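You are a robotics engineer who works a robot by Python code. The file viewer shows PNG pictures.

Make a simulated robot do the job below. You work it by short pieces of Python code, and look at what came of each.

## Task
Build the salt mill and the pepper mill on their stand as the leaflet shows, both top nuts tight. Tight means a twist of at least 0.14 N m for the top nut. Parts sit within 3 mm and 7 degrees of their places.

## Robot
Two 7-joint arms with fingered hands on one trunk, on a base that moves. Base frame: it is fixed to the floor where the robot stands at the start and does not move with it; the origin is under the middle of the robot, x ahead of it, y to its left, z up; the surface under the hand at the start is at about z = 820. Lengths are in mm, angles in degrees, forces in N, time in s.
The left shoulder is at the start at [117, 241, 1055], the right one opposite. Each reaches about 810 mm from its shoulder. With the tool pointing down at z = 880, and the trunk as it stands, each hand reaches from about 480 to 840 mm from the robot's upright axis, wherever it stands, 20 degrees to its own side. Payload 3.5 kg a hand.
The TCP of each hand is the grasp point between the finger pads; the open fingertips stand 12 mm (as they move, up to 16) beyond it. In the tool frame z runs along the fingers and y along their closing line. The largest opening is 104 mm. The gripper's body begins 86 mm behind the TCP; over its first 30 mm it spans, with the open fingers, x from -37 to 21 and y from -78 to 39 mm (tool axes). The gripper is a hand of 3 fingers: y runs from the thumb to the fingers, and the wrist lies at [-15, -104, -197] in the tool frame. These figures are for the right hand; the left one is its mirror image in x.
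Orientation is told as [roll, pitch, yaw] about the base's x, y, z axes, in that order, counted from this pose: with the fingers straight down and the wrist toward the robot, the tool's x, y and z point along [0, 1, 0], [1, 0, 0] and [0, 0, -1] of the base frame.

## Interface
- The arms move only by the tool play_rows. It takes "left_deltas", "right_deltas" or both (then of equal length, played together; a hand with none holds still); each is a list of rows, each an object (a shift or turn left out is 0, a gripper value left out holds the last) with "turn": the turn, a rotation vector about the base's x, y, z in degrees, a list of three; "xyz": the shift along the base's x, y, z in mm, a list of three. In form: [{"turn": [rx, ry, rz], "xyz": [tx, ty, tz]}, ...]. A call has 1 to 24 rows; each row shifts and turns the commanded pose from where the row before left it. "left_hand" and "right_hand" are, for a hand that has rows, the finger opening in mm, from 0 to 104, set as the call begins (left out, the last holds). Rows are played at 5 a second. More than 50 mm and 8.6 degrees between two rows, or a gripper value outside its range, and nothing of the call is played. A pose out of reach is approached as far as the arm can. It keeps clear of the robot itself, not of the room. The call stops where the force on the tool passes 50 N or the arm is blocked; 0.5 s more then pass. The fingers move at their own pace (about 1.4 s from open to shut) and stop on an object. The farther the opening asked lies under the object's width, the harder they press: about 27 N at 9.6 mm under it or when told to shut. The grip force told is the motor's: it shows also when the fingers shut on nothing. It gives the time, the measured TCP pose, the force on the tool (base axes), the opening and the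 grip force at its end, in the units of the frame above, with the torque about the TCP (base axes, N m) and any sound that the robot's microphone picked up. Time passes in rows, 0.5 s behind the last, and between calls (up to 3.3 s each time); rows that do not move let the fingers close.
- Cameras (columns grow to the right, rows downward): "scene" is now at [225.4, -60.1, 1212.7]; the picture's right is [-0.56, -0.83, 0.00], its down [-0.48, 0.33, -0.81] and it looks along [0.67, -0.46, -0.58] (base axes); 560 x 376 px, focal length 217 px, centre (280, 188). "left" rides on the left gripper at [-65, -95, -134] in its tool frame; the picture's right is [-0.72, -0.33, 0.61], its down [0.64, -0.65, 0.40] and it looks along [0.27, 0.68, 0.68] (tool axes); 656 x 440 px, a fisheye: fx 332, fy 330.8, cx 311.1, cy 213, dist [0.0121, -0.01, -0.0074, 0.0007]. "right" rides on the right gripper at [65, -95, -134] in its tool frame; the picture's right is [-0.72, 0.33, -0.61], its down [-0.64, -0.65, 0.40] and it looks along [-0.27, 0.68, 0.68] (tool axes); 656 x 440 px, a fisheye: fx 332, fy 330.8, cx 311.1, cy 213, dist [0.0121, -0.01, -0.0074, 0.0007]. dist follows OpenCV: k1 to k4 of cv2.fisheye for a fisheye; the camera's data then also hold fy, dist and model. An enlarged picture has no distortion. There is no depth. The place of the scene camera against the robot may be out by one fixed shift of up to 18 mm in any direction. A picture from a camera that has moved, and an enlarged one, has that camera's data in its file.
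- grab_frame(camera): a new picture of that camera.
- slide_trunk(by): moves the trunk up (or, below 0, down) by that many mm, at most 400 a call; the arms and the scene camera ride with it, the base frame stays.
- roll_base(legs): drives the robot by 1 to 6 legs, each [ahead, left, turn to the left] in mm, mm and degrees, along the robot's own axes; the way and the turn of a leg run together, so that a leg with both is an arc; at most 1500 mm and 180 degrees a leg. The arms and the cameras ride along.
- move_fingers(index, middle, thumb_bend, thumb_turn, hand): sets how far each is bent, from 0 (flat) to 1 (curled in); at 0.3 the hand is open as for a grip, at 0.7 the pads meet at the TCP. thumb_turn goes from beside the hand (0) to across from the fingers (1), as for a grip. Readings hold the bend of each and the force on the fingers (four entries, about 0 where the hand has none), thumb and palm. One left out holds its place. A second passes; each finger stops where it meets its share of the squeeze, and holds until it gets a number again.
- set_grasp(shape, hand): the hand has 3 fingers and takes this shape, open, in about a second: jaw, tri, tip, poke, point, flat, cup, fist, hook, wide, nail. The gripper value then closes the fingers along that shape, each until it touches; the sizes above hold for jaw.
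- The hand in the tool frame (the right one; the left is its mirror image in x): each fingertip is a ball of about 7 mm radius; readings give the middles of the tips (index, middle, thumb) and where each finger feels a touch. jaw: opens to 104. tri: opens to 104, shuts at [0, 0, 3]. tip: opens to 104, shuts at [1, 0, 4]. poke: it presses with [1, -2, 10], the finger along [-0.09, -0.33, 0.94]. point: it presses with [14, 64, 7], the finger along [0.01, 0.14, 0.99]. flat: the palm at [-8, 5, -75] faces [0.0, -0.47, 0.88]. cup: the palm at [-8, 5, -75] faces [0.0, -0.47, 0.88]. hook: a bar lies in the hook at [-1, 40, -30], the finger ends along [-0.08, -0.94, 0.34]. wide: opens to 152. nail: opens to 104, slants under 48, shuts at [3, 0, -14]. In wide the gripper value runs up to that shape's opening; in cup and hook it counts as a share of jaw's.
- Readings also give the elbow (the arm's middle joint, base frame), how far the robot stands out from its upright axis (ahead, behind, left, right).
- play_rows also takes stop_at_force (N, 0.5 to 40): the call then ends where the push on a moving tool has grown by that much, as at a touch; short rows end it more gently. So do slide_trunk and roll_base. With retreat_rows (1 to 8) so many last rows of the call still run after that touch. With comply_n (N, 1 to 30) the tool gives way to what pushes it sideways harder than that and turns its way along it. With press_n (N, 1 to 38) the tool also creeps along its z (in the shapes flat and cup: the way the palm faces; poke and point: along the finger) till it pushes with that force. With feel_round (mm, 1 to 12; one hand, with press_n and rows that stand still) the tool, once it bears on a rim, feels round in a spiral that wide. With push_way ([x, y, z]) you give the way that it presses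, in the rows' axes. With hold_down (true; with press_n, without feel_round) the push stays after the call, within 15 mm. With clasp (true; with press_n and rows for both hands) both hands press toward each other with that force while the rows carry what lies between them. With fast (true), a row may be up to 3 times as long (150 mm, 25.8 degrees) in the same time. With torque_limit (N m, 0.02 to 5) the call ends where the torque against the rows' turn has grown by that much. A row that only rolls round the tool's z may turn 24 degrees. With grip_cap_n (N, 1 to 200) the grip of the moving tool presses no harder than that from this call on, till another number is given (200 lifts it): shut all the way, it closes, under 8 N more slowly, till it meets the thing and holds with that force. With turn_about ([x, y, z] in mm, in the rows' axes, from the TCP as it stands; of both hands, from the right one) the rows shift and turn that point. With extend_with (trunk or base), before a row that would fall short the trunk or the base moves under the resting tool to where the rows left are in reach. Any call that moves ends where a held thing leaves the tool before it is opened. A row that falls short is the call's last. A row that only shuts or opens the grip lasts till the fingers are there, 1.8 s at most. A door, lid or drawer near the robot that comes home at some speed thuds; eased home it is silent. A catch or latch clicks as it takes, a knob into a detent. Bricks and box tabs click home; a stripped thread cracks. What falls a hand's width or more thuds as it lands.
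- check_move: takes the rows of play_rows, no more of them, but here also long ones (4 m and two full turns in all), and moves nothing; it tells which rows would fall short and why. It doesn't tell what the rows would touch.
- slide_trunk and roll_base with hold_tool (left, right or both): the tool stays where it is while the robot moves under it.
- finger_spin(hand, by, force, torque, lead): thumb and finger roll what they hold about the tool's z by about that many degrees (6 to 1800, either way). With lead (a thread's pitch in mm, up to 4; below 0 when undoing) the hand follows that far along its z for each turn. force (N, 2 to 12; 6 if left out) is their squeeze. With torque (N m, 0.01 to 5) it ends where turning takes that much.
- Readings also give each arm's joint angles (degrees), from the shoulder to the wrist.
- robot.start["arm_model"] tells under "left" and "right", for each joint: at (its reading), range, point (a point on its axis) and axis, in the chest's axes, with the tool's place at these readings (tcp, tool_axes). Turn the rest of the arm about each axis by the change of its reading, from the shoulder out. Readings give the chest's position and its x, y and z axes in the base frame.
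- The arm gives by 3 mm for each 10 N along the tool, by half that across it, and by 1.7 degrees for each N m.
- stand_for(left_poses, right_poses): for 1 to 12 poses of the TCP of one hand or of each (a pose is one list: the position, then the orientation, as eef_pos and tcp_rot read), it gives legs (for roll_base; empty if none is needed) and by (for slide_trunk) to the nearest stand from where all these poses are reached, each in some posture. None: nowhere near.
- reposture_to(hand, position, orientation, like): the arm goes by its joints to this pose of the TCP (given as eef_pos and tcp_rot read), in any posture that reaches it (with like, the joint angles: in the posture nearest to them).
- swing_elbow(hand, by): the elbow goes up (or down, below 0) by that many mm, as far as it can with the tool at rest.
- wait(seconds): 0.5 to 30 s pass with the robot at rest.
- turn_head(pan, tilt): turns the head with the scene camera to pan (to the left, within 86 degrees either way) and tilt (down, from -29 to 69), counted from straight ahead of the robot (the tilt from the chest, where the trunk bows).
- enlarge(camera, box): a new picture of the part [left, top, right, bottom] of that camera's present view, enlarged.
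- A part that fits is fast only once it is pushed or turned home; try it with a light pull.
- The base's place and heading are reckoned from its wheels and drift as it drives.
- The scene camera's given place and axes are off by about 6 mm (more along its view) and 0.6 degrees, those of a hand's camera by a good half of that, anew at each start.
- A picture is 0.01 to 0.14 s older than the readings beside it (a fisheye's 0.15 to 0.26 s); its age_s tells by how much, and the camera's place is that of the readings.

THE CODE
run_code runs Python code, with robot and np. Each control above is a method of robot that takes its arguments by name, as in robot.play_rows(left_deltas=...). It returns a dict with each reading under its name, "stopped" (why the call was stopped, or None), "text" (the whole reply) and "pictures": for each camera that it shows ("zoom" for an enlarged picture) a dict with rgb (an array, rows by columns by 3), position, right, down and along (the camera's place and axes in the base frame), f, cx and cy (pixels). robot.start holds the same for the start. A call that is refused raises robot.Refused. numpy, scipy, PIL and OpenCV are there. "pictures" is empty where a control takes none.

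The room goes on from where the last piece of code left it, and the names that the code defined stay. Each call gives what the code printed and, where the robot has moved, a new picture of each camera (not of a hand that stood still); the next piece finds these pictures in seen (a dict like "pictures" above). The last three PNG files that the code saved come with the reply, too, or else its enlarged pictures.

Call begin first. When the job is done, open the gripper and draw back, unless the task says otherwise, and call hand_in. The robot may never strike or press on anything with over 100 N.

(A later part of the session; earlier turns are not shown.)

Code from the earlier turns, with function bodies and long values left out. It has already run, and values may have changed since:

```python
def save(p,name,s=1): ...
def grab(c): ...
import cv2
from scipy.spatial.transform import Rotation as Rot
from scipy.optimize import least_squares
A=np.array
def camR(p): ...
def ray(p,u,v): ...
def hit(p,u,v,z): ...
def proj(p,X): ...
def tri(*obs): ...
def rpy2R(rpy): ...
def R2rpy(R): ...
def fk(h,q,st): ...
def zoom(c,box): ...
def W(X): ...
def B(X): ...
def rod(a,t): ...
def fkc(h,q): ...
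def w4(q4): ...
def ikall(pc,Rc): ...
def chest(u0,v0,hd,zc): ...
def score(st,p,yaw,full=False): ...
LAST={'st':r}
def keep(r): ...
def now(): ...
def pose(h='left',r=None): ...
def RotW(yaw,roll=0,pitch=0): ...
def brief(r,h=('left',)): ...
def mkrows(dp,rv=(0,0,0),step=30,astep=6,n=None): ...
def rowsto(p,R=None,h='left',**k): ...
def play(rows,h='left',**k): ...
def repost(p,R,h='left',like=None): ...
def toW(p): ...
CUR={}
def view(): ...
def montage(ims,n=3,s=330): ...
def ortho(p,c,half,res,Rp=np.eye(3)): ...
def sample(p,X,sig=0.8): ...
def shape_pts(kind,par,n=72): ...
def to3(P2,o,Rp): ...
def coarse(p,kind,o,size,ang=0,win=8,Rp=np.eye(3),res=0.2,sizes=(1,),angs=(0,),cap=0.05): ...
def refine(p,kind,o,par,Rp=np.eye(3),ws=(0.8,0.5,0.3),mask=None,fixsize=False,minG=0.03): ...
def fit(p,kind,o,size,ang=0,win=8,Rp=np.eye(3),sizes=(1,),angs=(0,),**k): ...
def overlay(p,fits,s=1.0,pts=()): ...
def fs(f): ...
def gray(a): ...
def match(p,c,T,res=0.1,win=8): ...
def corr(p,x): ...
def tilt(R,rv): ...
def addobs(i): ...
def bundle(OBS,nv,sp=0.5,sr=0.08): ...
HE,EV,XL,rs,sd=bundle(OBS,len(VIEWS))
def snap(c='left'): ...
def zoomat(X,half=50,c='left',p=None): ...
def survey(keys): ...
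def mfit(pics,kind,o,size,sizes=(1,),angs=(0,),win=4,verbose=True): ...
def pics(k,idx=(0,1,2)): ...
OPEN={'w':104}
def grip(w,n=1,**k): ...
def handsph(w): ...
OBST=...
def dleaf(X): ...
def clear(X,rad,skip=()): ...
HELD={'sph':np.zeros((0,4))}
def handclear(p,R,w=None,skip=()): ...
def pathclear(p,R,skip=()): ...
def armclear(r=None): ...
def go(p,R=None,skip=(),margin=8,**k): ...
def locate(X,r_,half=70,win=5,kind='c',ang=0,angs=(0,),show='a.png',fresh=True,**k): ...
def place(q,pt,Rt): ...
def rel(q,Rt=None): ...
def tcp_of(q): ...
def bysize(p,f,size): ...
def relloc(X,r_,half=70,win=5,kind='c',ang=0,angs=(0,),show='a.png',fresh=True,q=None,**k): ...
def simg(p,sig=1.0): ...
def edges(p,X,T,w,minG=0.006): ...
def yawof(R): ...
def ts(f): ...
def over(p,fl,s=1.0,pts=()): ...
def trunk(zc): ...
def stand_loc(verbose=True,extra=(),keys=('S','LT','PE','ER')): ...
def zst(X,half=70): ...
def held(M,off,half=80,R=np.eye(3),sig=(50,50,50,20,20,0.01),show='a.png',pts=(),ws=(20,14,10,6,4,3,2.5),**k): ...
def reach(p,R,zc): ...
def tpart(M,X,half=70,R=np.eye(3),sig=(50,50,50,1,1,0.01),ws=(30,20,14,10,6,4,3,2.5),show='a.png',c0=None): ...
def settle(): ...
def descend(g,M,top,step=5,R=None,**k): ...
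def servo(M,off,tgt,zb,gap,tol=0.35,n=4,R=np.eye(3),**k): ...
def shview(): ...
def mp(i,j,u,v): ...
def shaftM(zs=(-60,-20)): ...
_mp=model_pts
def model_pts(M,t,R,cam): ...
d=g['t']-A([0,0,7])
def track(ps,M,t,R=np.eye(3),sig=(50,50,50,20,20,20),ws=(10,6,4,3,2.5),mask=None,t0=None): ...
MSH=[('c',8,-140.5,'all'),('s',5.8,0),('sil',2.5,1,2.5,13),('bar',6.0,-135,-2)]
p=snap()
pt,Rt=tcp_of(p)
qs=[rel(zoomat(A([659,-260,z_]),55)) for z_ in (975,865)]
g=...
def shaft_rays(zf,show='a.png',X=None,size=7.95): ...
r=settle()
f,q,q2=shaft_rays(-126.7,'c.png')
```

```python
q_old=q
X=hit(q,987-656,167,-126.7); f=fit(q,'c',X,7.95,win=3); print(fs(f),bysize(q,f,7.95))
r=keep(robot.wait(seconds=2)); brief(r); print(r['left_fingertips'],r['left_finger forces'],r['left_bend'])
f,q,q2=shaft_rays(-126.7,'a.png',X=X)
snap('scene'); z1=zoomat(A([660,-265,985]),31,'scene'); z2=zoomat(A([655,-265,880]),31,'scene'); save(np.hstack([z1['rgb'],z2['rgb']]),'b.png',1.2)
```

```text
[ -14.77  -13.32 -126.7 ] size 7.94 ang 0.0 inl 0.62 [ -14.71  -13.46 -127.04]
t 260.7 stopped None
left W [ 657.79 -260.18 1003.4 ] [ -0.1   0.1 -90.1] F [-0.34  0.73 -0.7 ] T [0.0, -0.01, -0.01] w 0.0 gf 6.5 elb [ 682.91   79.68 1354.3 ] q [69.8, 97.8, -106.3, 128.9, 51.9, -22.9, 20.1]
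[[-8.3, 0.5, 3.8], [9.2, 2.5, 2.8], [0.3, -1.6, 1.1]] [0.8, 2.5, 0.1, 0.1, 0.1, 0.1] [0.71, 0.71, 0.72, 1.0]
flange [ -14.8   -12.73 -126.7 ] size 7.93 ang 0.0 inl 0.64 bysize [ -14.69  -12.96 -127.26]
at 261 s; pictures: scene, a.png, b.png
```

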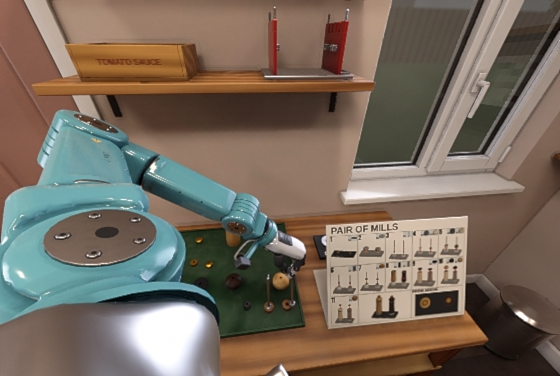

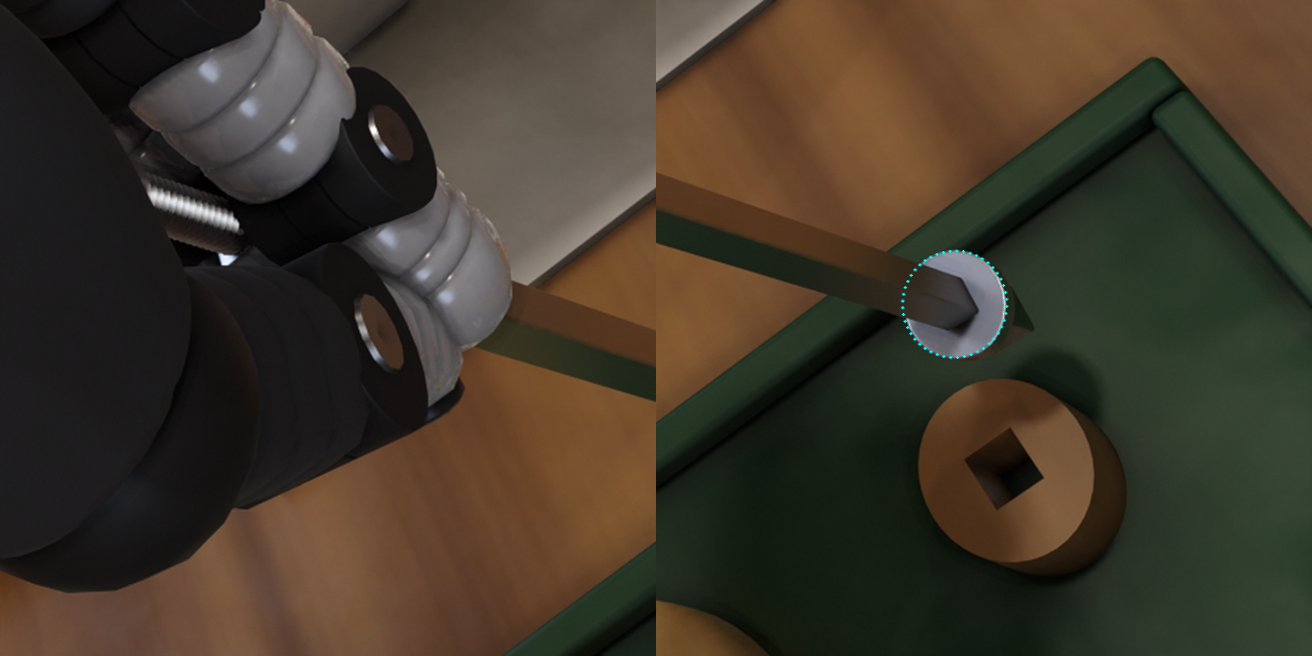

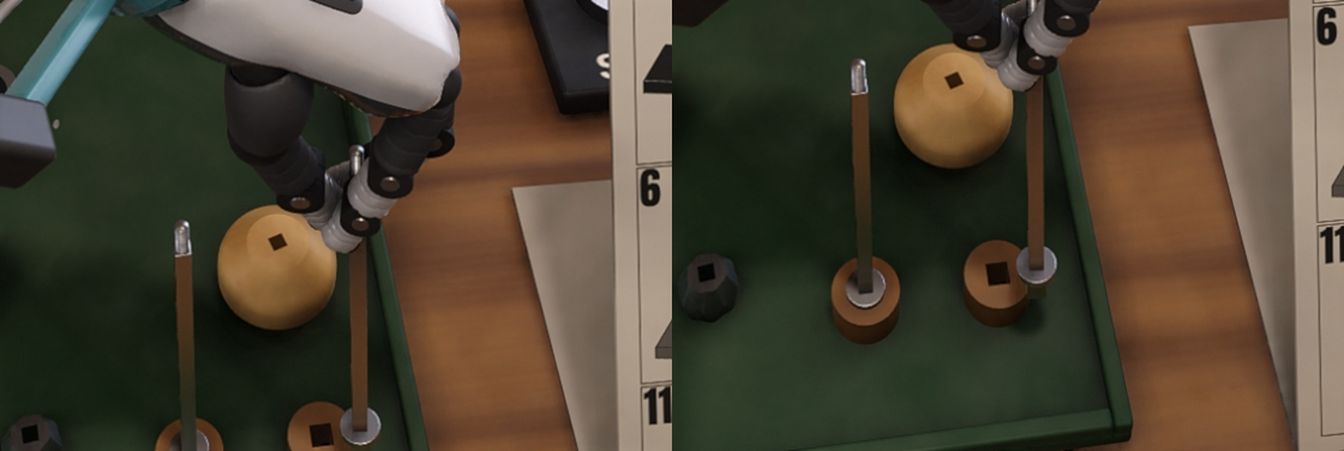

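```python
def Ralign(a,b=(0,0,1)):
    a=A(a,float)/np.linalg.norm(a);b=A(b,float);v=np.cross(a,b);n=np.linalg.norm(v)
    return np.eye(3) if n<1e-9 else Rot.from_rotvec(v/n*np.arctan2(n,a@b)).as_matrix()
top=hit(q2,195,218,19); print(top)
Fl=f['X']; ax=top-Fl; Rs=Ralign((0,0,1),ax/np.linalg.norm(ax)); print(np.degrees(Rs[:2,2]))
# model with origin at the flange top
MSF=[('c',7.95,0,'all'),('bar',5.65,6,112,60),('sil',2.45,143,2.45,150),('l',(3,3,0),(3,-3,0),8),('l',(3,3,0),(-3,3,0),8),('l',(-3,3,0),(-3,-3,0),8)]
MSF=MSF[:3]
qm=rel(zoomat(tcp_of(CUR['left'])[0]+A([-7,-7,-55]),55))
g=track([q,q2,qm],MSF,Fl,Rs,sig=(5,5,0.5,2,2,5),ws=(10,6,4,3,2.5)); print(ts(g))
save(np.hstack([over(x,[g]) for x in (q2,qm,q)]),'a.png',0.8)
```

```text
[ 1.64 -7.5  19.  ]
[6.35 2.12]
t [ -14.75  -12.79 -127.16] axis-lean(u,v) [5.81 2.75] yaw -1.9 inl 0.52 rms 0.32 sd [0.08 0.17 0.4  0.2  0.16 1.87]
at 261 s; pictures: a.png
```

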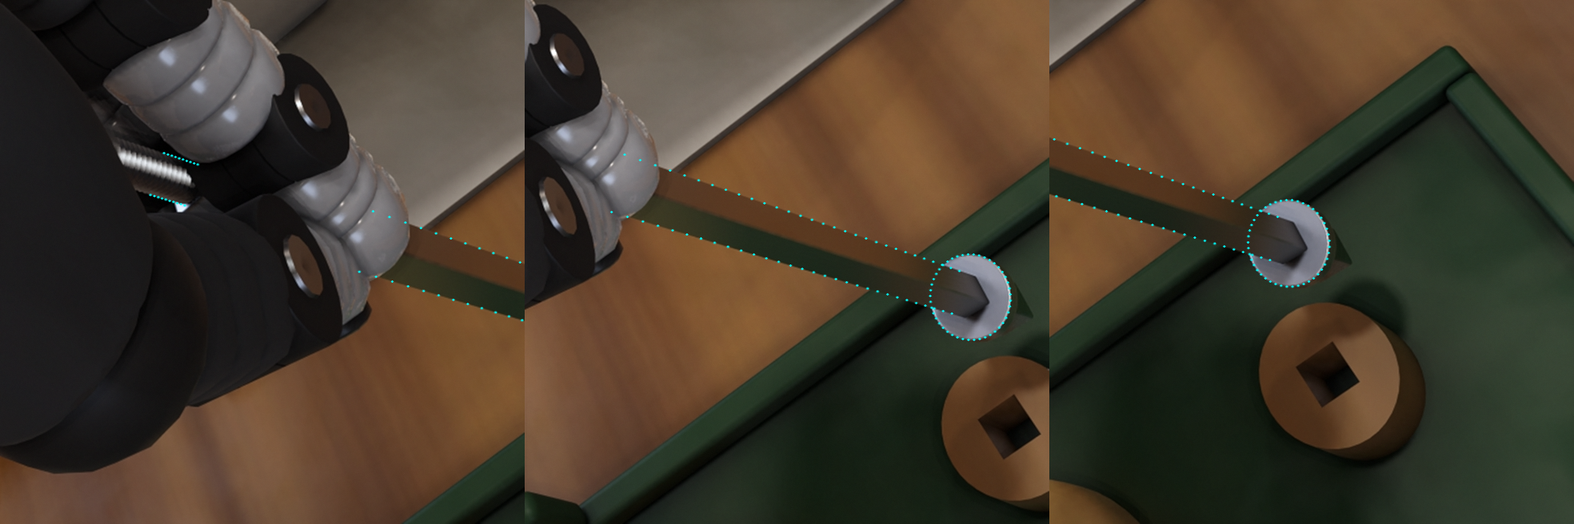

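```python
def crop(q,X,half,s,fl=(),pts=()):
    im=over(q,fl,s,pts); u,v=proj(q,X)*s; h=int(half*s); return im[max(0,int(v)-h):int(v)+h,max(0,int(u)-h):int(u)+h]
for L in (11,13,15,17): print(L,proj(q,g['t']+g['R']@A([-4,4,-L])))
MSF=[('c',7.95,0,'all'),('bar',5.65,6,112,60),('sil',2.45,143,2.45,150),('l',(-2.4,3,0),(2.4,3,0),14),('l',(-3,2.4,0),(-3,-2.4,0),14),('l',(-2.85,2.85,4),(-2.85,2.85,110),40)]
g=track([q,q2,qm],MSF,g['t'],g['R'],sig=(5,5,0.5,2,2,5),ws=(6,4,3,2.5)); print(ts(g))
save(np.hstack([crop(q,g['t'],100,3),crop(q,g['t'],100,3,[g],[g['t']+g['R']@A([-4,4,-L]) for L in (11,13,15,17)])]),'a.png')
```

```text
11 [365.29 322.13]
13 [370.69 323.89]
15 [376.04 325.64]
17 [381.33 327.37]
t [ -14.72  -12.82 -127.21] axis-lean(u,v) [5.94 2.59] yaw -8.9 inl 0.52 rms 0.35 sd [0.08 0.17 0.4  0.19 0.17 0.29]
at 261 s; pictures: a.png
```

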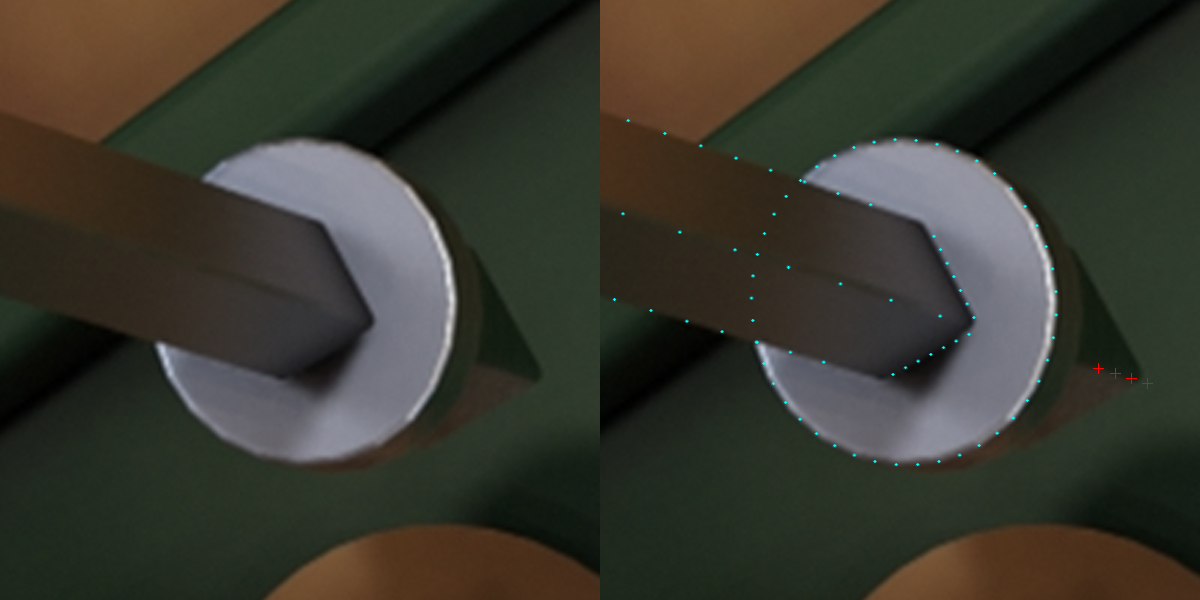

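```python
OBST.pop('sh2')
def inhand(g,Rt): return dict(t=Rt.T@g['t'],R=Rt.T@g['R'])   # g relative to TCP in W axes -> tool frame
IH=inhand(g,tcp_of(CUR['left'])[1])
HELD['sph']=A([list(IH['t']+IH['R'][:,2]*z_)+[8] for z_ in range(-10,120,15)])
Rup=IH['R'].T   # tool orientation that makes the part upright with yaw 0
print(R2rpy(Rup))
r=go(pose()[0]+A([0,0,45]),step=8,skip=('sh1',))
r=go((740,-262,1050),Rup,step=10,astep=2); r=go((870,-290,1050),Rup,step=12); brief(r)
def shaft_fit(world=False,show='a.png',sig=(5,5,0.7,2,2,5),Rg=None):
    if world: pt,Rt=CUR['pt'],CUR['Rt']; zf=lambda X,h: zst(X,h)
    else:
        p=snap(); p0,Rt=tcp_of(p); pt=np.zeros(3); zf=lambda X,h: rel(zoomat(p0+X,h))
    t=pt+Rt@IH['t'];R=Rt@IH['R']
    qs=[zf(t+R[:,2]*z_,52) for z_ in (132,70,0)]
    f=fit(qs[2],'c',t,7.95,win=8); d=f['c']-t; print('  drift',d)
    R=Ralign(R[:,2],R[:,2]*125-d)@R
    g=track(qs,MSF,f['c'],R,sig=sig,ws=(8,6,4,3,2.5)); print(ts(g))
    IH.update(t=Rt.T@(g['t']-pt),R=Rt.T@g['R']); CUR['qs']=qs
    if show: save(np.hstack([over(x,[g]) for x in qs[::2]]),show)
    return g
settle(); g=shaft_fit(); print(IH['t'],LAST['st']['left_finger forces'])
```

```text
[  5.86   2.66 -80.9 ]
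t 267.5 stopped None
left W [ 868.09 -291.88 1048.1 ] [  5.9   2.5 -80.9] F [-0.13  0.05 -0.6 ] T [0.01, -0.03, 0.01] w 0.0 gf 6.6 elb [ 710.05   29.99 1342.1 ] q [72.8, 87.5, -89.0, 90.1, 97.0, -37.1, -23.4]
  drift [-4.11 -5.14  0.  ]
t [  -4.1   -12.69 -128.13] axis-lean(u,v) [1.34 2.47] yaw 3.7 inl 0.51 rms 0.36 sd [0.16 0.17 0.49 0.18 0.2  0.26]
[-19.38  17.3  126.18] [0.6, 2.3, 0.1, 0.0, 0.1, 0.0]
at 268 s; pictures: scene, left, a.png
```

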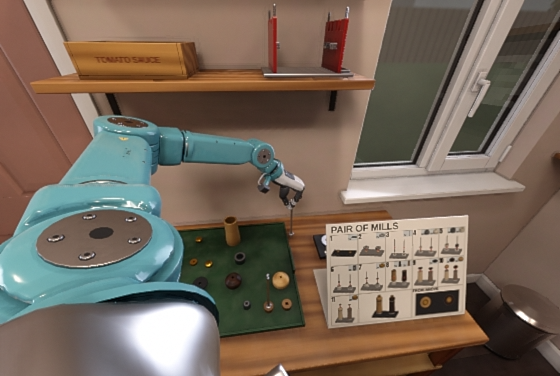

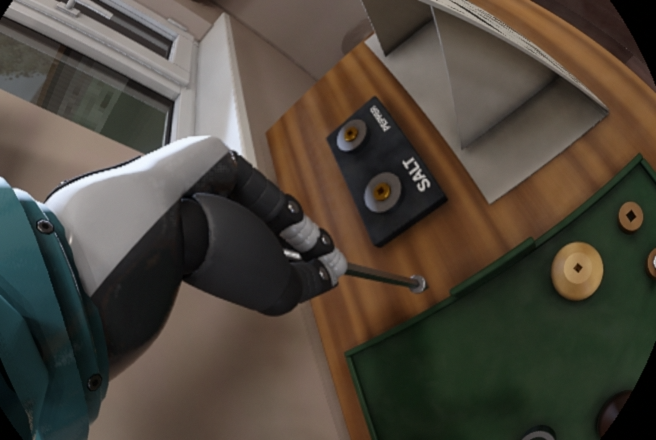

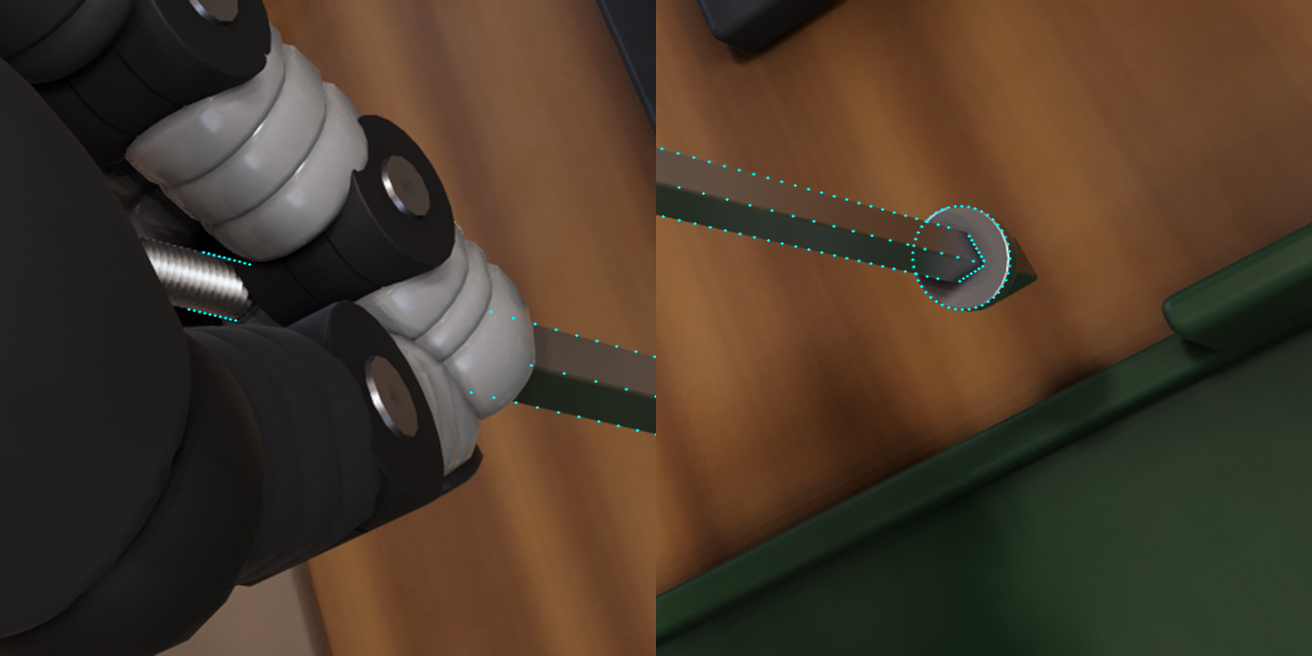

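```python
def part_goal(X,Rp=np.eye(3)):
    Rt=Rp@IH['R'].T; return A(X,float)-Rt@IH['t'],Rt
r=trunk(1240)
p_,R_=part_goal(XL['salt']+A([0,0,16.5+12])); print(p_,R2rpy(R_))
r=go((p_[0],p_[1]+40,1030),R_,step=15); r=go(p_,R_,step=10); brief(r)
def move_part(g,X,Rp=np.eye(3),rot=True,step=4,**k):
    """g: part pose in the stand frame; move the hand so that the part's origin gets to X"""
    D=Rp@g['R'].T if rot else np.eye(3); pt=CUR['pt']; new=A(X,float)-D@(g['t']-pt)
    return play(mkrows(new-pt,Rot.from_matrix(D).as_rotvec(degrees=True),step=step,astep=2),**k)
for it in range(3):
    keep(robot.wait(seconds=0.5)); stand_loc(); g=shaft_fit(True); e=g['t']-16.5*g['R'][:,2]-XL['salt']; print('foot err',e)
    if it==2: break
    move_part(g,XL['salt']+A([0,0,16.5+3]))
```

```text
[ 880.32 -449.23 1013.4 ] [  7.72   4.65 -84.36]
t 274.5 stopped None
left W [ 879.81 -449.05 1013.5 ] [  7.8   4.7 -84.6] F [-1.05 -0.82  0.2 ] T [0.0, -0.01, -0.01] w 0.0 gf 4.3 elb [ 740.11 -109.47 1223.2 ] q [87.3, 64.7, -81.0, 73.7, 88.0, -57.2, -17.7]
loc ['S', 'LT', 'PE', 'ER'] dx [-0.47 -0.54  0.26  0.07 -0.03  0.02] maxres 0.26 TCP [ 880.63 -449.46 1014.44] [  7.84   4.69 -84.56]
  drift [-5.23  7.91  0.  ]
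t [ 873.81 -448.73  885.94] axis-lean(u,v) [ 0.7  -1.86] yaw -3.5 inl 0.09 rms 0.43 sd [0.2  0.19 0.62 0.32 0.33 1.04]
foot err [-5.16  8.11 13.18]
loc ['S', 'LT', 'PE', 'ER'] dx [-0.48 -0.21  0.49  0.03 -0.02  0.02] maxres 0.22 TCP [ 883.48 -453.63 1003.73] [  8.29   2.74 -80.9 ]
  drift [-5.5  -3.99  0.  ]
t [ 873.11 -461.83  874.17] axis-lean(u,v) [ 3.51 -0.21] yaw -17.7 inl 0.43 rms 0.34 sd [0.18 0.18 0.54 0.17 0.27 0.29]
foot err [-6.67 -5.47  1.43]
loc ['S', 'LT', 'PE', 'ER'] dx [-0.6   0.4   0.33 -0.   -0.02  0.05] maxres 0.15 TCP [ 877.8  -446.68 1006.38] [ 11.74   1.89 -63.2 ]
  drift [-5.81 -5.78  0.  ]
t [ 872.54 -461.91  876.02] axis-lean(u,v) [5.51 1.82] yaw -5.9 inl 0.13 rms 0.36 sd [0.29 0.13 0.61 0.13 0.41 0.65]
foot err [-7.82 -6.13  3.33]
at 285 s; pictures: scene, right, left, a.png
```

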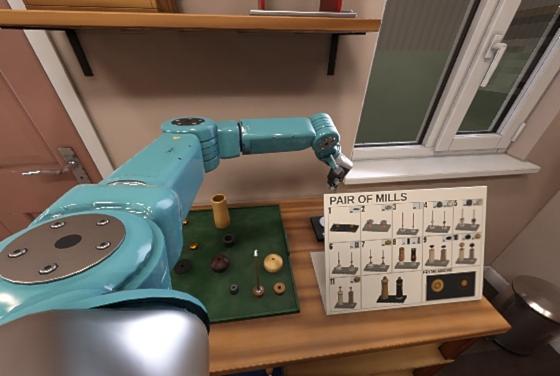

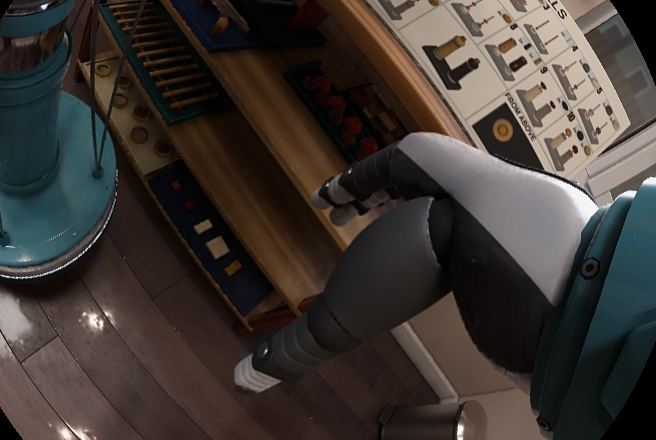

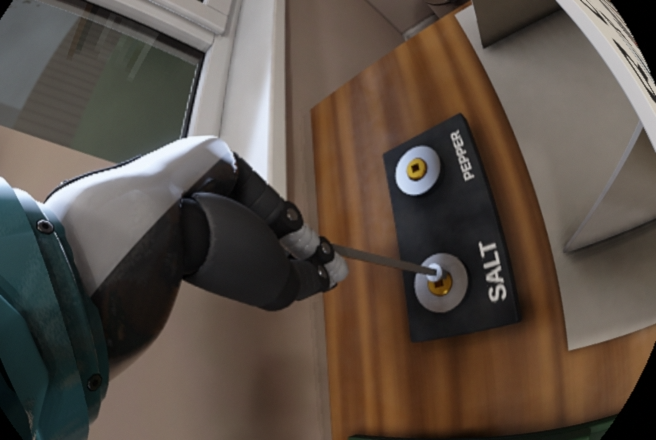

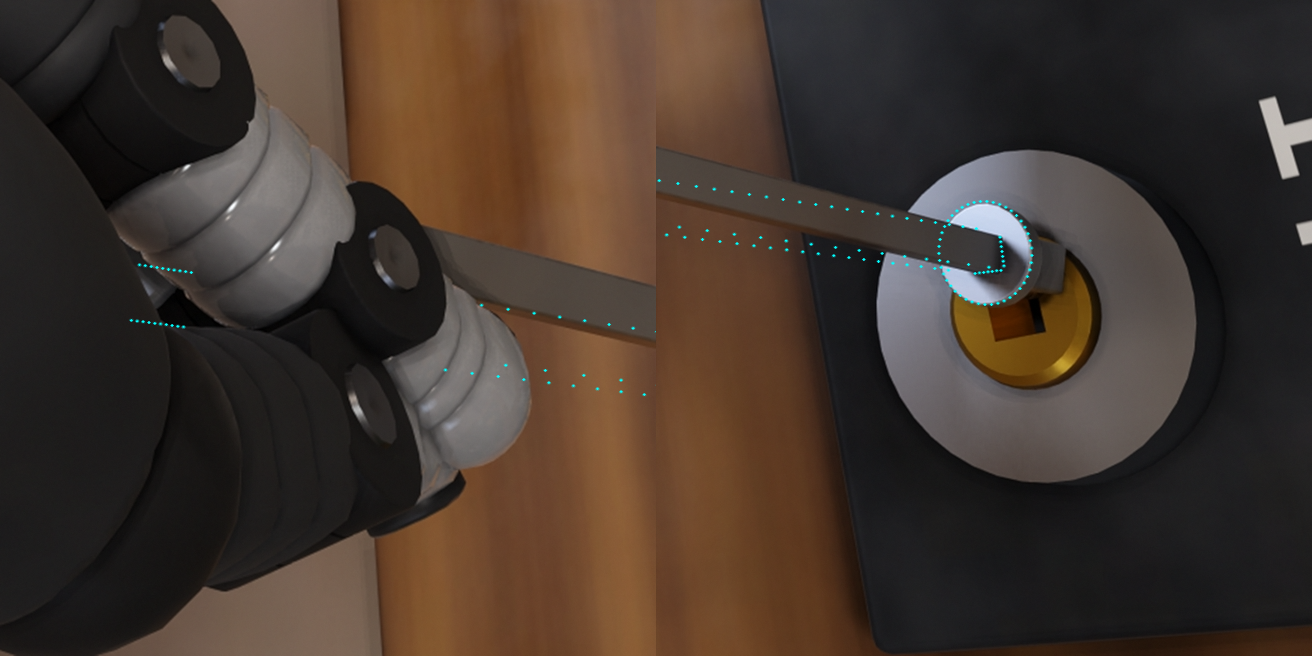

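```python
qs=CUR['qs']; pt,Rt=CUR['pt'],CUR['Rt']
f=fit(qs[2],'c',A([872.5,-461.9,876]),7.95,win=3); print(fs(f),bysize(qs[2],f,7.95))
o,d=ray(qs[0],560,288); ot=Rt.T@(o-pt); dt=Rt.T@d; s_=(0.5-ot[0])/dt[0]; Xf=o+s_*d; print('tool pt',ot+s_*dt,Xf)
ax=Xf-f['c']; print(np.degrees(ax[:2]/ax[2]),np.linalg.norm(ax))
R=Ralign((0,0,1),ax)@Rot.from_euler('z',-5,degrees=True).as_matrix()
MS2=[('c',7.95,0,'all'),('bar',5.7,8,112,60),('l',(-3,2.4,0),(-3,-2.4,0),14),('l',(-4,3.4,-16.5),(-4,-3.4,-16.5),20)]
g=track(qs,MS2,f['c'],R,sig=(5,5,1,1,1,8),ws=(8,6,4,3,2.5)); print(ts(g)); print(g['t']-16.5*g['R'][:,2]-XL['salt'])
save(np.hstack([crop(qs[2],g['t']+A([0,0,-10]),110,3),crop(qs[2],g['t']+A([0,0,-10]),110,3,[g])]),'a.png'); save(np.hstack([over(x,[g]) for x in qs[:2]]),'b.png')
```

```text
[ 872.64 -461.73  876.  ] size 7.65 ang 0.0 inl 0.73 [ 877.26 -464.    866.09]
tool pt [ 0.5  48.15 73.04] [ 912.13 -480.61  933.42]
[ 39.4  -18.84] 72.19931509414336
t [ 872.68 -461.5   875.48] axis-lean(u,v) [ 30.91 -14.8 ] yaw -9.2 inl 0.22 rms 0.33 sd [0.33 0.17 0.73 0.38 0.36 0.45]
[-14.99  -0.93   5.98]
at 285 s; pictures: a.png, b.png
```

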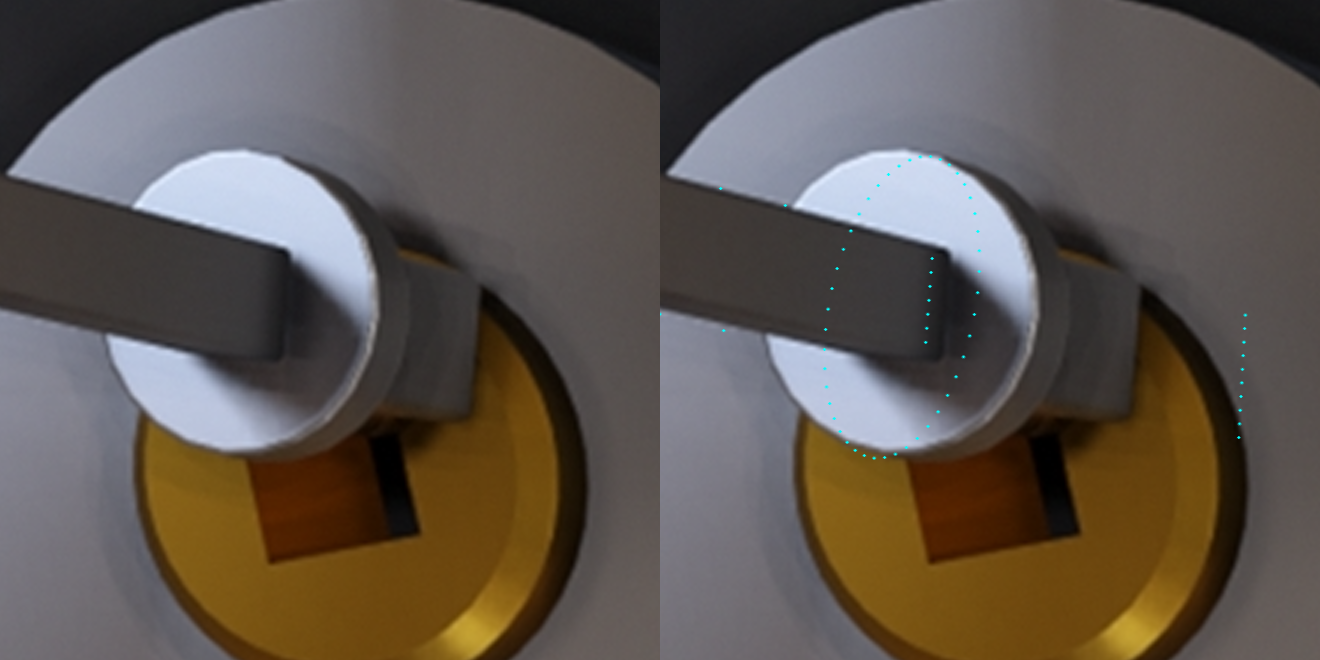

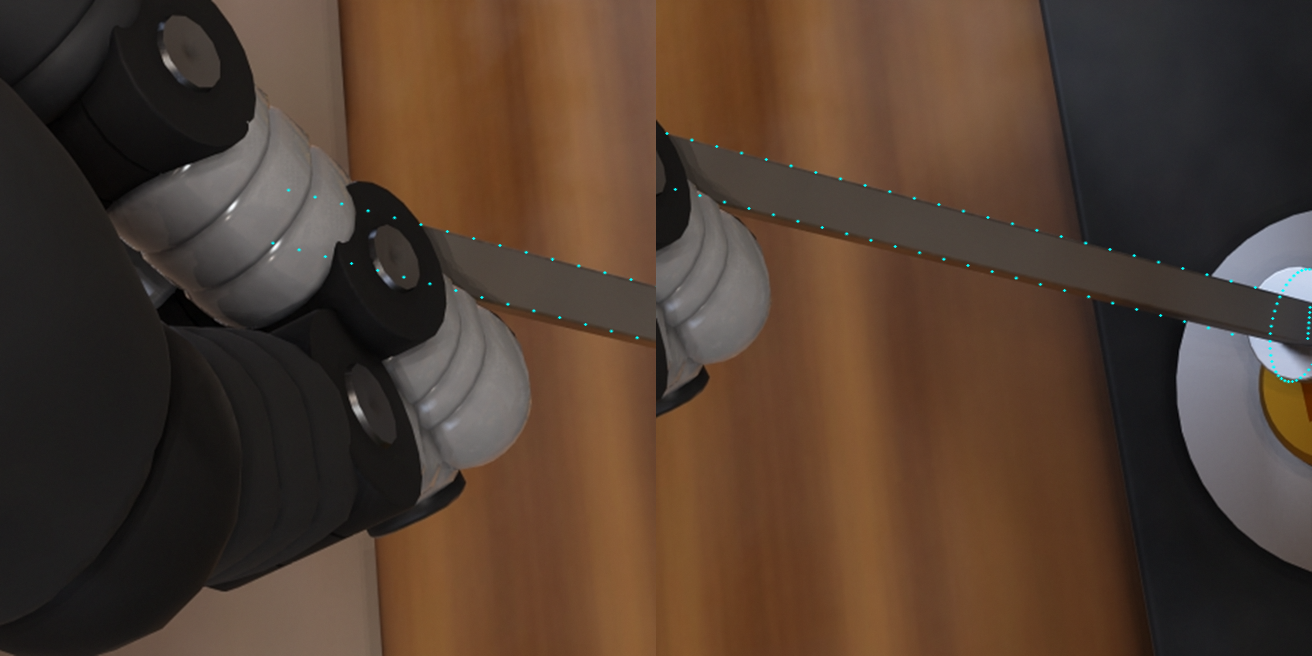

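```python
r=LAST['st']; print(r['t'],r['left_fingertips'],r['left_finger forces'],r['left_gripper_force'],r['left_force'],r['left_bend'])
for x in (200,260,300,340,400):
    o,d=ray(qs[0],x,288+(x-560)*0.24); ot=Rt.T@(o-pt); dt=Rt.T@d; s_=(0.5-ot[0])/dt[0]; print(x,ot+s_*dt,o+s_*d)
o,d=ray(qs[0],280,288+(280-560)*0.24); ot=Rt.T@(o-pt); dt=Rt.T@d; Xf=o+d*(0.5-ot[0])/dt[0]
Fl=hit(qs[2],*proj(qs[2],f['c']),872.8); ax=Xf-Fl; print(Fl,np.degrees(ax[:2]/ax[2]),np.linalg.norm(ax))
for y0 in (-16,16):
    R=Ralign((0,0,1),ax)@Rot.from_euler('z',y0,degrees=True).as_matrix()
    g=track(qs,MS2,Fl,R,sig=(5,5,1,0.5,0.5,5),ws=(8,6,4,3,2.5)); print(ts(g)); print(g['t']-16.5*g['R'][:,2]-XL['salt'], 'tip in tool',Rt.T@(g['t']+156*g['R'][:,2]-pt),'flange in tool',Rt.T@(g['t']-pt))
    if y0<0: gb=g
g=gb
save(np.hstack([crop(qs[2],g['t']+A([0,0,-10]),110,3),crop(qs[2],g['t']+A([0,0,-10]),110,3,[g])]),'a.png')
snap('scene'); save(zoomat(A([880,-456,1010]),31,'scene'),'b.png',1.5)
```

```text
281.7 [[-8.1, -2.9, 2.0], [8.8, 1.4, 2.4], [1.1, -1.3, 1.5]] [0.0, 0.0, 0.1, 0.0, 0.0, 0.1] 9.8 [-0.1, -0.5, -0.1] [0.71, 0.72, 0.7, 1.0]
200 [  0.5   21.26 -11.93] [ 885.82 -466.87 1017.45]
260 [ 0.5  24.6  -1.37] [ 889.09 -468.57 1007.01]
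300 [ 0.5  27.03  6.28] [ 891.46 -469.81  999.44]
340 [ 0.5  29.63 14.5 ] [ 894.   -471.14  991.32]
400 [ 0.5 33.9 28. ] [ 898.18 -473.32  977.96]
[ 874.13 -462.46  872.8 ] [ 7.08 -2.95] 131.65597583531505
t [ 875.04 -462.92  870.82] axis-lean(u,v) [ 5.85 -2.2 ] yaw -13.4 inl 0.43 rms 0.36 sd [0.25 0.13 0.53 0.16 0.25 0.38]
[-5.41 -5.98 -1.85] tip in tool [  5.85  25.12 -19.57] flange in tool [-37.04  17.73 130.23]
t [ 875.38 -463.09  870.18] axis-lean(u,v) [ 6.09 -2.31] yaw -12.7 inl 0.44 rms 0.37 sd [0.25 0.12 0.52 0.09 0.28 0.4 ]
[-5.14 -6.12 -2.49] tip in tool [  6.35  26.01 -18.76] flange in tool [-36.95  18.05 130.9 ]
at 287 s; pictures: a.png, b.png
```

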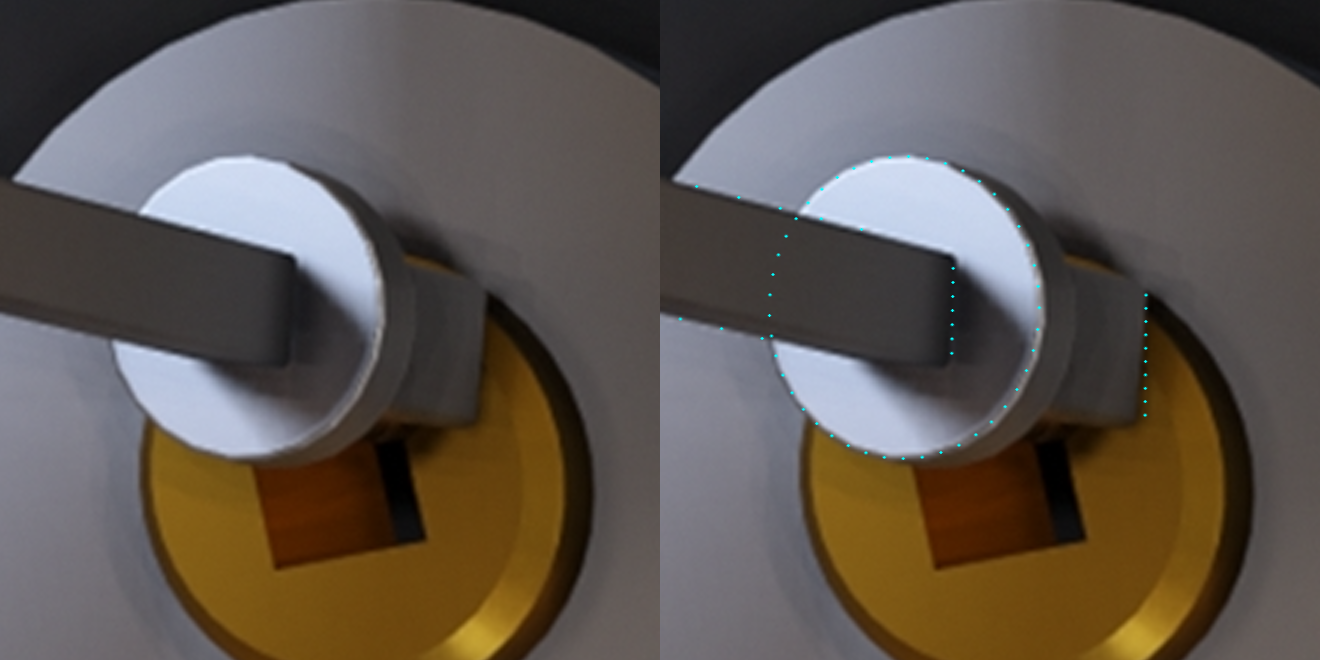

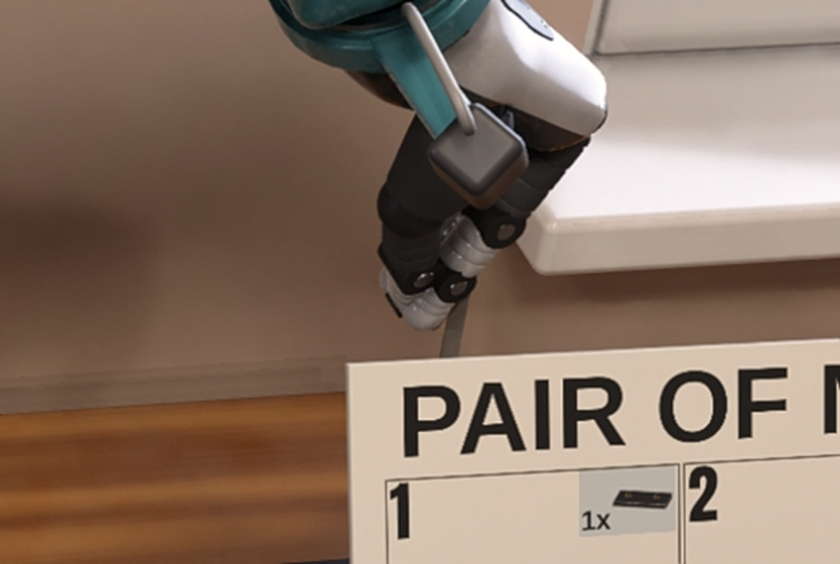

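```python
SG=dict(t=A([874.1,-462.5,872.8]),R=Ralign((0,0,1),(11.7,-4.4,145))@Rot.from_euler('z',-15,degrees=True).as_matrix())
def lean_meas(show=None):
    stand_loc(False); pt,Rt=CUR['pt'],CUR['Rt']
    qf=zst(SG['t'],52); qt=zst(SG['t']+SG['R'][:,2]*118,52)
    f=fit(qf,'c',SG['t'],7.75,win=2)
    # bar centre line in the top picture -> plane through the camera
    g=track([qt],[('bar',5.7,85,122,60)],f['c'],SG['R'],sig=(.3,.3,.01,1.5,.01,.01),ws=(25,16,10,6,4,3))
    top=g['t']+g['R'][:,2]*145
    print('TCP',pt,'flange',f['c'],'r %.2f inl %.2f'%(f['size'],f['inl']),'top v %.2f inl %.2f'%(top[1],g['inl']),LAST['st']['left_finger forces'][:2])
    im=np.hstack([over(qt,[g]),cv2.resize(crop(qf,SG['t']+A([0,0,-8]),110,3),(656,656))])
    if show: save(im,show)
    return f,g,im
f,g,im0=lean_meas()
D1=A([-13,4.3,0.]);D1/=np.linalg.norm(D1)
ims=[im0]
for k in range(2):
    play(mkrows(D1*3,n=4)); settle(); f,g,im=lean_meas(); ims.append(im)
    SG['t']=f['c']; SG['R']=Ralign((0,0,1),(11.7-2.85*(k+1),-4.4+0.94*(k+1),145))@Rot.from_euler('z',-15,degrees=True).as_matrix()
save(np.vstack(ims),'a.png',0.7)
```

```text
TCP [ 877.86 -446.71 1006.48] flange [ 874.53 -462.47  872.8 ] r 7.73 inl 0.72 top v -467.85 inl 0.52 [0.0, 0.0]
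TCP [ 875.78 -445.18 1006.7 ] flange [ 874.32 -462.42  872.8 ] r 7.74 inl 0.81 top v -468.05 inl 0.49 [0.0, 0.0]
TCP [ 873.73 -444.97 1006.77] flange [ 874.48 -462.15  872.8 ] r 7.79 inl 0.84 top v -467.82 inl 0.78 [0.0, 0.0]
at 301 s; pictures: scene, left, a.png
```

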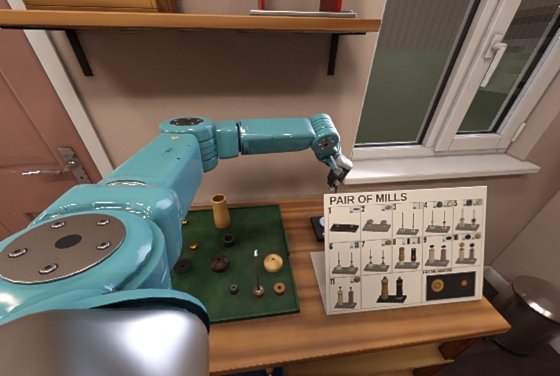

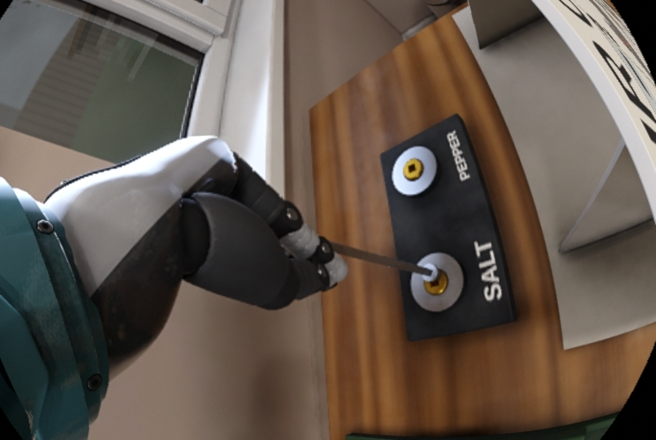

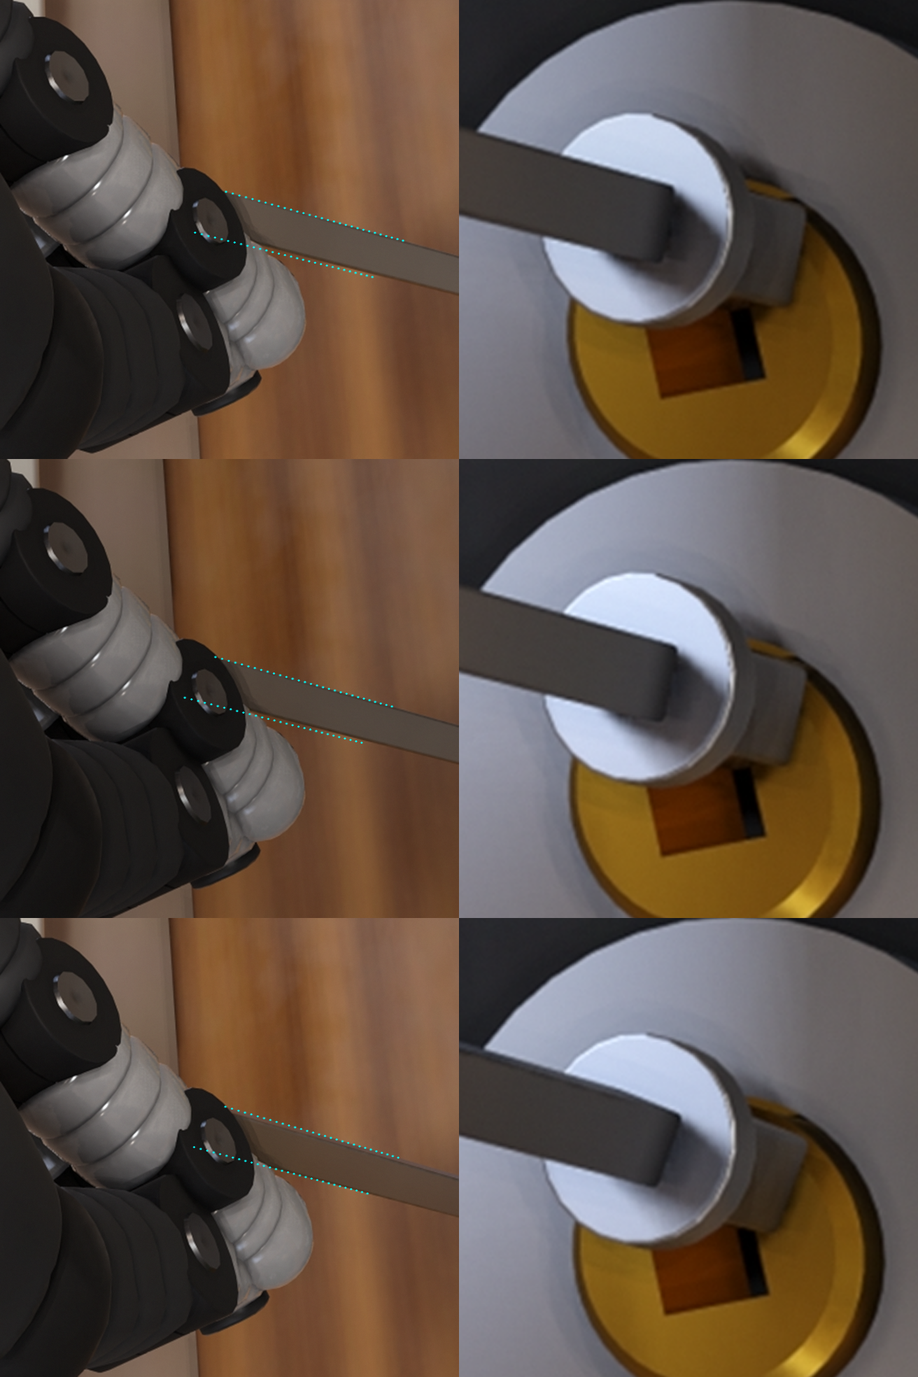

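```python
def lean_meas(yaw0,show=None):
    stand_loc(False); pt,Rt=CUR['pt'],CUR['Rt']
    qf=zst(SG['t'],52); qt=zst(SG['t']+SG['R'][:,2]*118,52)
    f=fit(qf,'c',SG['t'],7.75,win=2)
    g=track([qt],[('bar',5.7,85,122,60)],f['c'],SG['R'],sig=(.3,.3,.01,1.5,.01,.01),ws=(25,16,10,6,4,3))
    # slide the top along its view ray into the finger gap (tool x = 0.5)
    top=g['t']+g['R'][:,2]*145; o=A(qt['position']); nrm=np.cross(top-o,f['c']-o); ex=Rt[:,0]
    M_=A([nrm,ex,[0,0,1]]); T=np.linalg.solve(M_,[nrm@o,ex@pt+0.5,1017.5])
    R=Ralign((0,0,1),T-f['c'])@Rot.from_euler('z',yaw0,degrees=True).as_matrix()
    MF=[('c',7.85,0,'all'),('l',(-3,2.4,0),(-3,-2.4,0),14),('l',(-4,3.4,-16.5),(-4,-3.4,-16.5),20),('bar',5.7,6,50,30)]
    g2=track([qf],MF,f['c'],R,sig=(1,1,.5,.2,.2,8),ws=(6,4,3,2.5))
    SG.update(t=f['c'],R=Ralign((0,0,1),T-f['c'])@Rot.from_euler('z',yawof(g2['R']),degrees=True).as_matrix())
    print('TCP',pt,'flange',f['c']-XL['salt'],'r %.2f'%f['size'],'top-flange',T-f['c'],'top tool',Rt.T@(T-pt),'yaw %.1f'%yawof(g2['R']),'inl %.2f %.2f'%(g['inl'],g2['inl']))
    im=np.hstack([over(qt,[g]),cv2.resize(crop(qf,SG['t']+A([0,0,-8]),110,3,[g2]),(656,656))])
    if show: save(im,show)
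    return T,im
SG['R']=Ralign((0,0,1),(7.6,-5.2,145))@Rot.from_euler('z',-35,degrees=True).as_matrix()
T,im=lean_meas(-35); ims=[im]
for k in range(2):
    d=-(T-SG['t'])*A([1,1,0]); d=d/np.linalg.norm(d)*2.5
    play(mkrows(d,n=4)); settle(); SG['R']=Ralign(SG['R'][:,2],SG['R'][:,2]*145+d)@SG['R']
    T,im=lean_meas(yawof(SG['R'])-3); ims.append(im)
save(np.vstack(ims),'a.png',0.7)
```

```text
TCP [ 873.72 -444.94 1006.8 ] flange [-4.28 -5.74 16.52] r 7.78 top-flange [  8.73  -5.89 144.7 ] top tool [  0.5   24.45 -11.66] yaw -36.8 inl 0.53 0.66
TCP [ 871.35 -443.11 1006.67] flange [-4.99 -5.26 16.52] r 7.79 top-flange [  6.75  -3.97 144.7 ] top tool [  0.5   23.78 -11.78] yaw -38.8 inl 0.36 0.66
TCP [ 869.41 -441.83 1006.75] flange [-5.04 -5.34 16.52] r 7.81 top-flange [  5.6   -4.11 144.7 ] top tool [  0.5   25.46 -11.75] yaw -39.0 inl 0.53 0.70
at 316 s; pictures: scene, left, a.png
```

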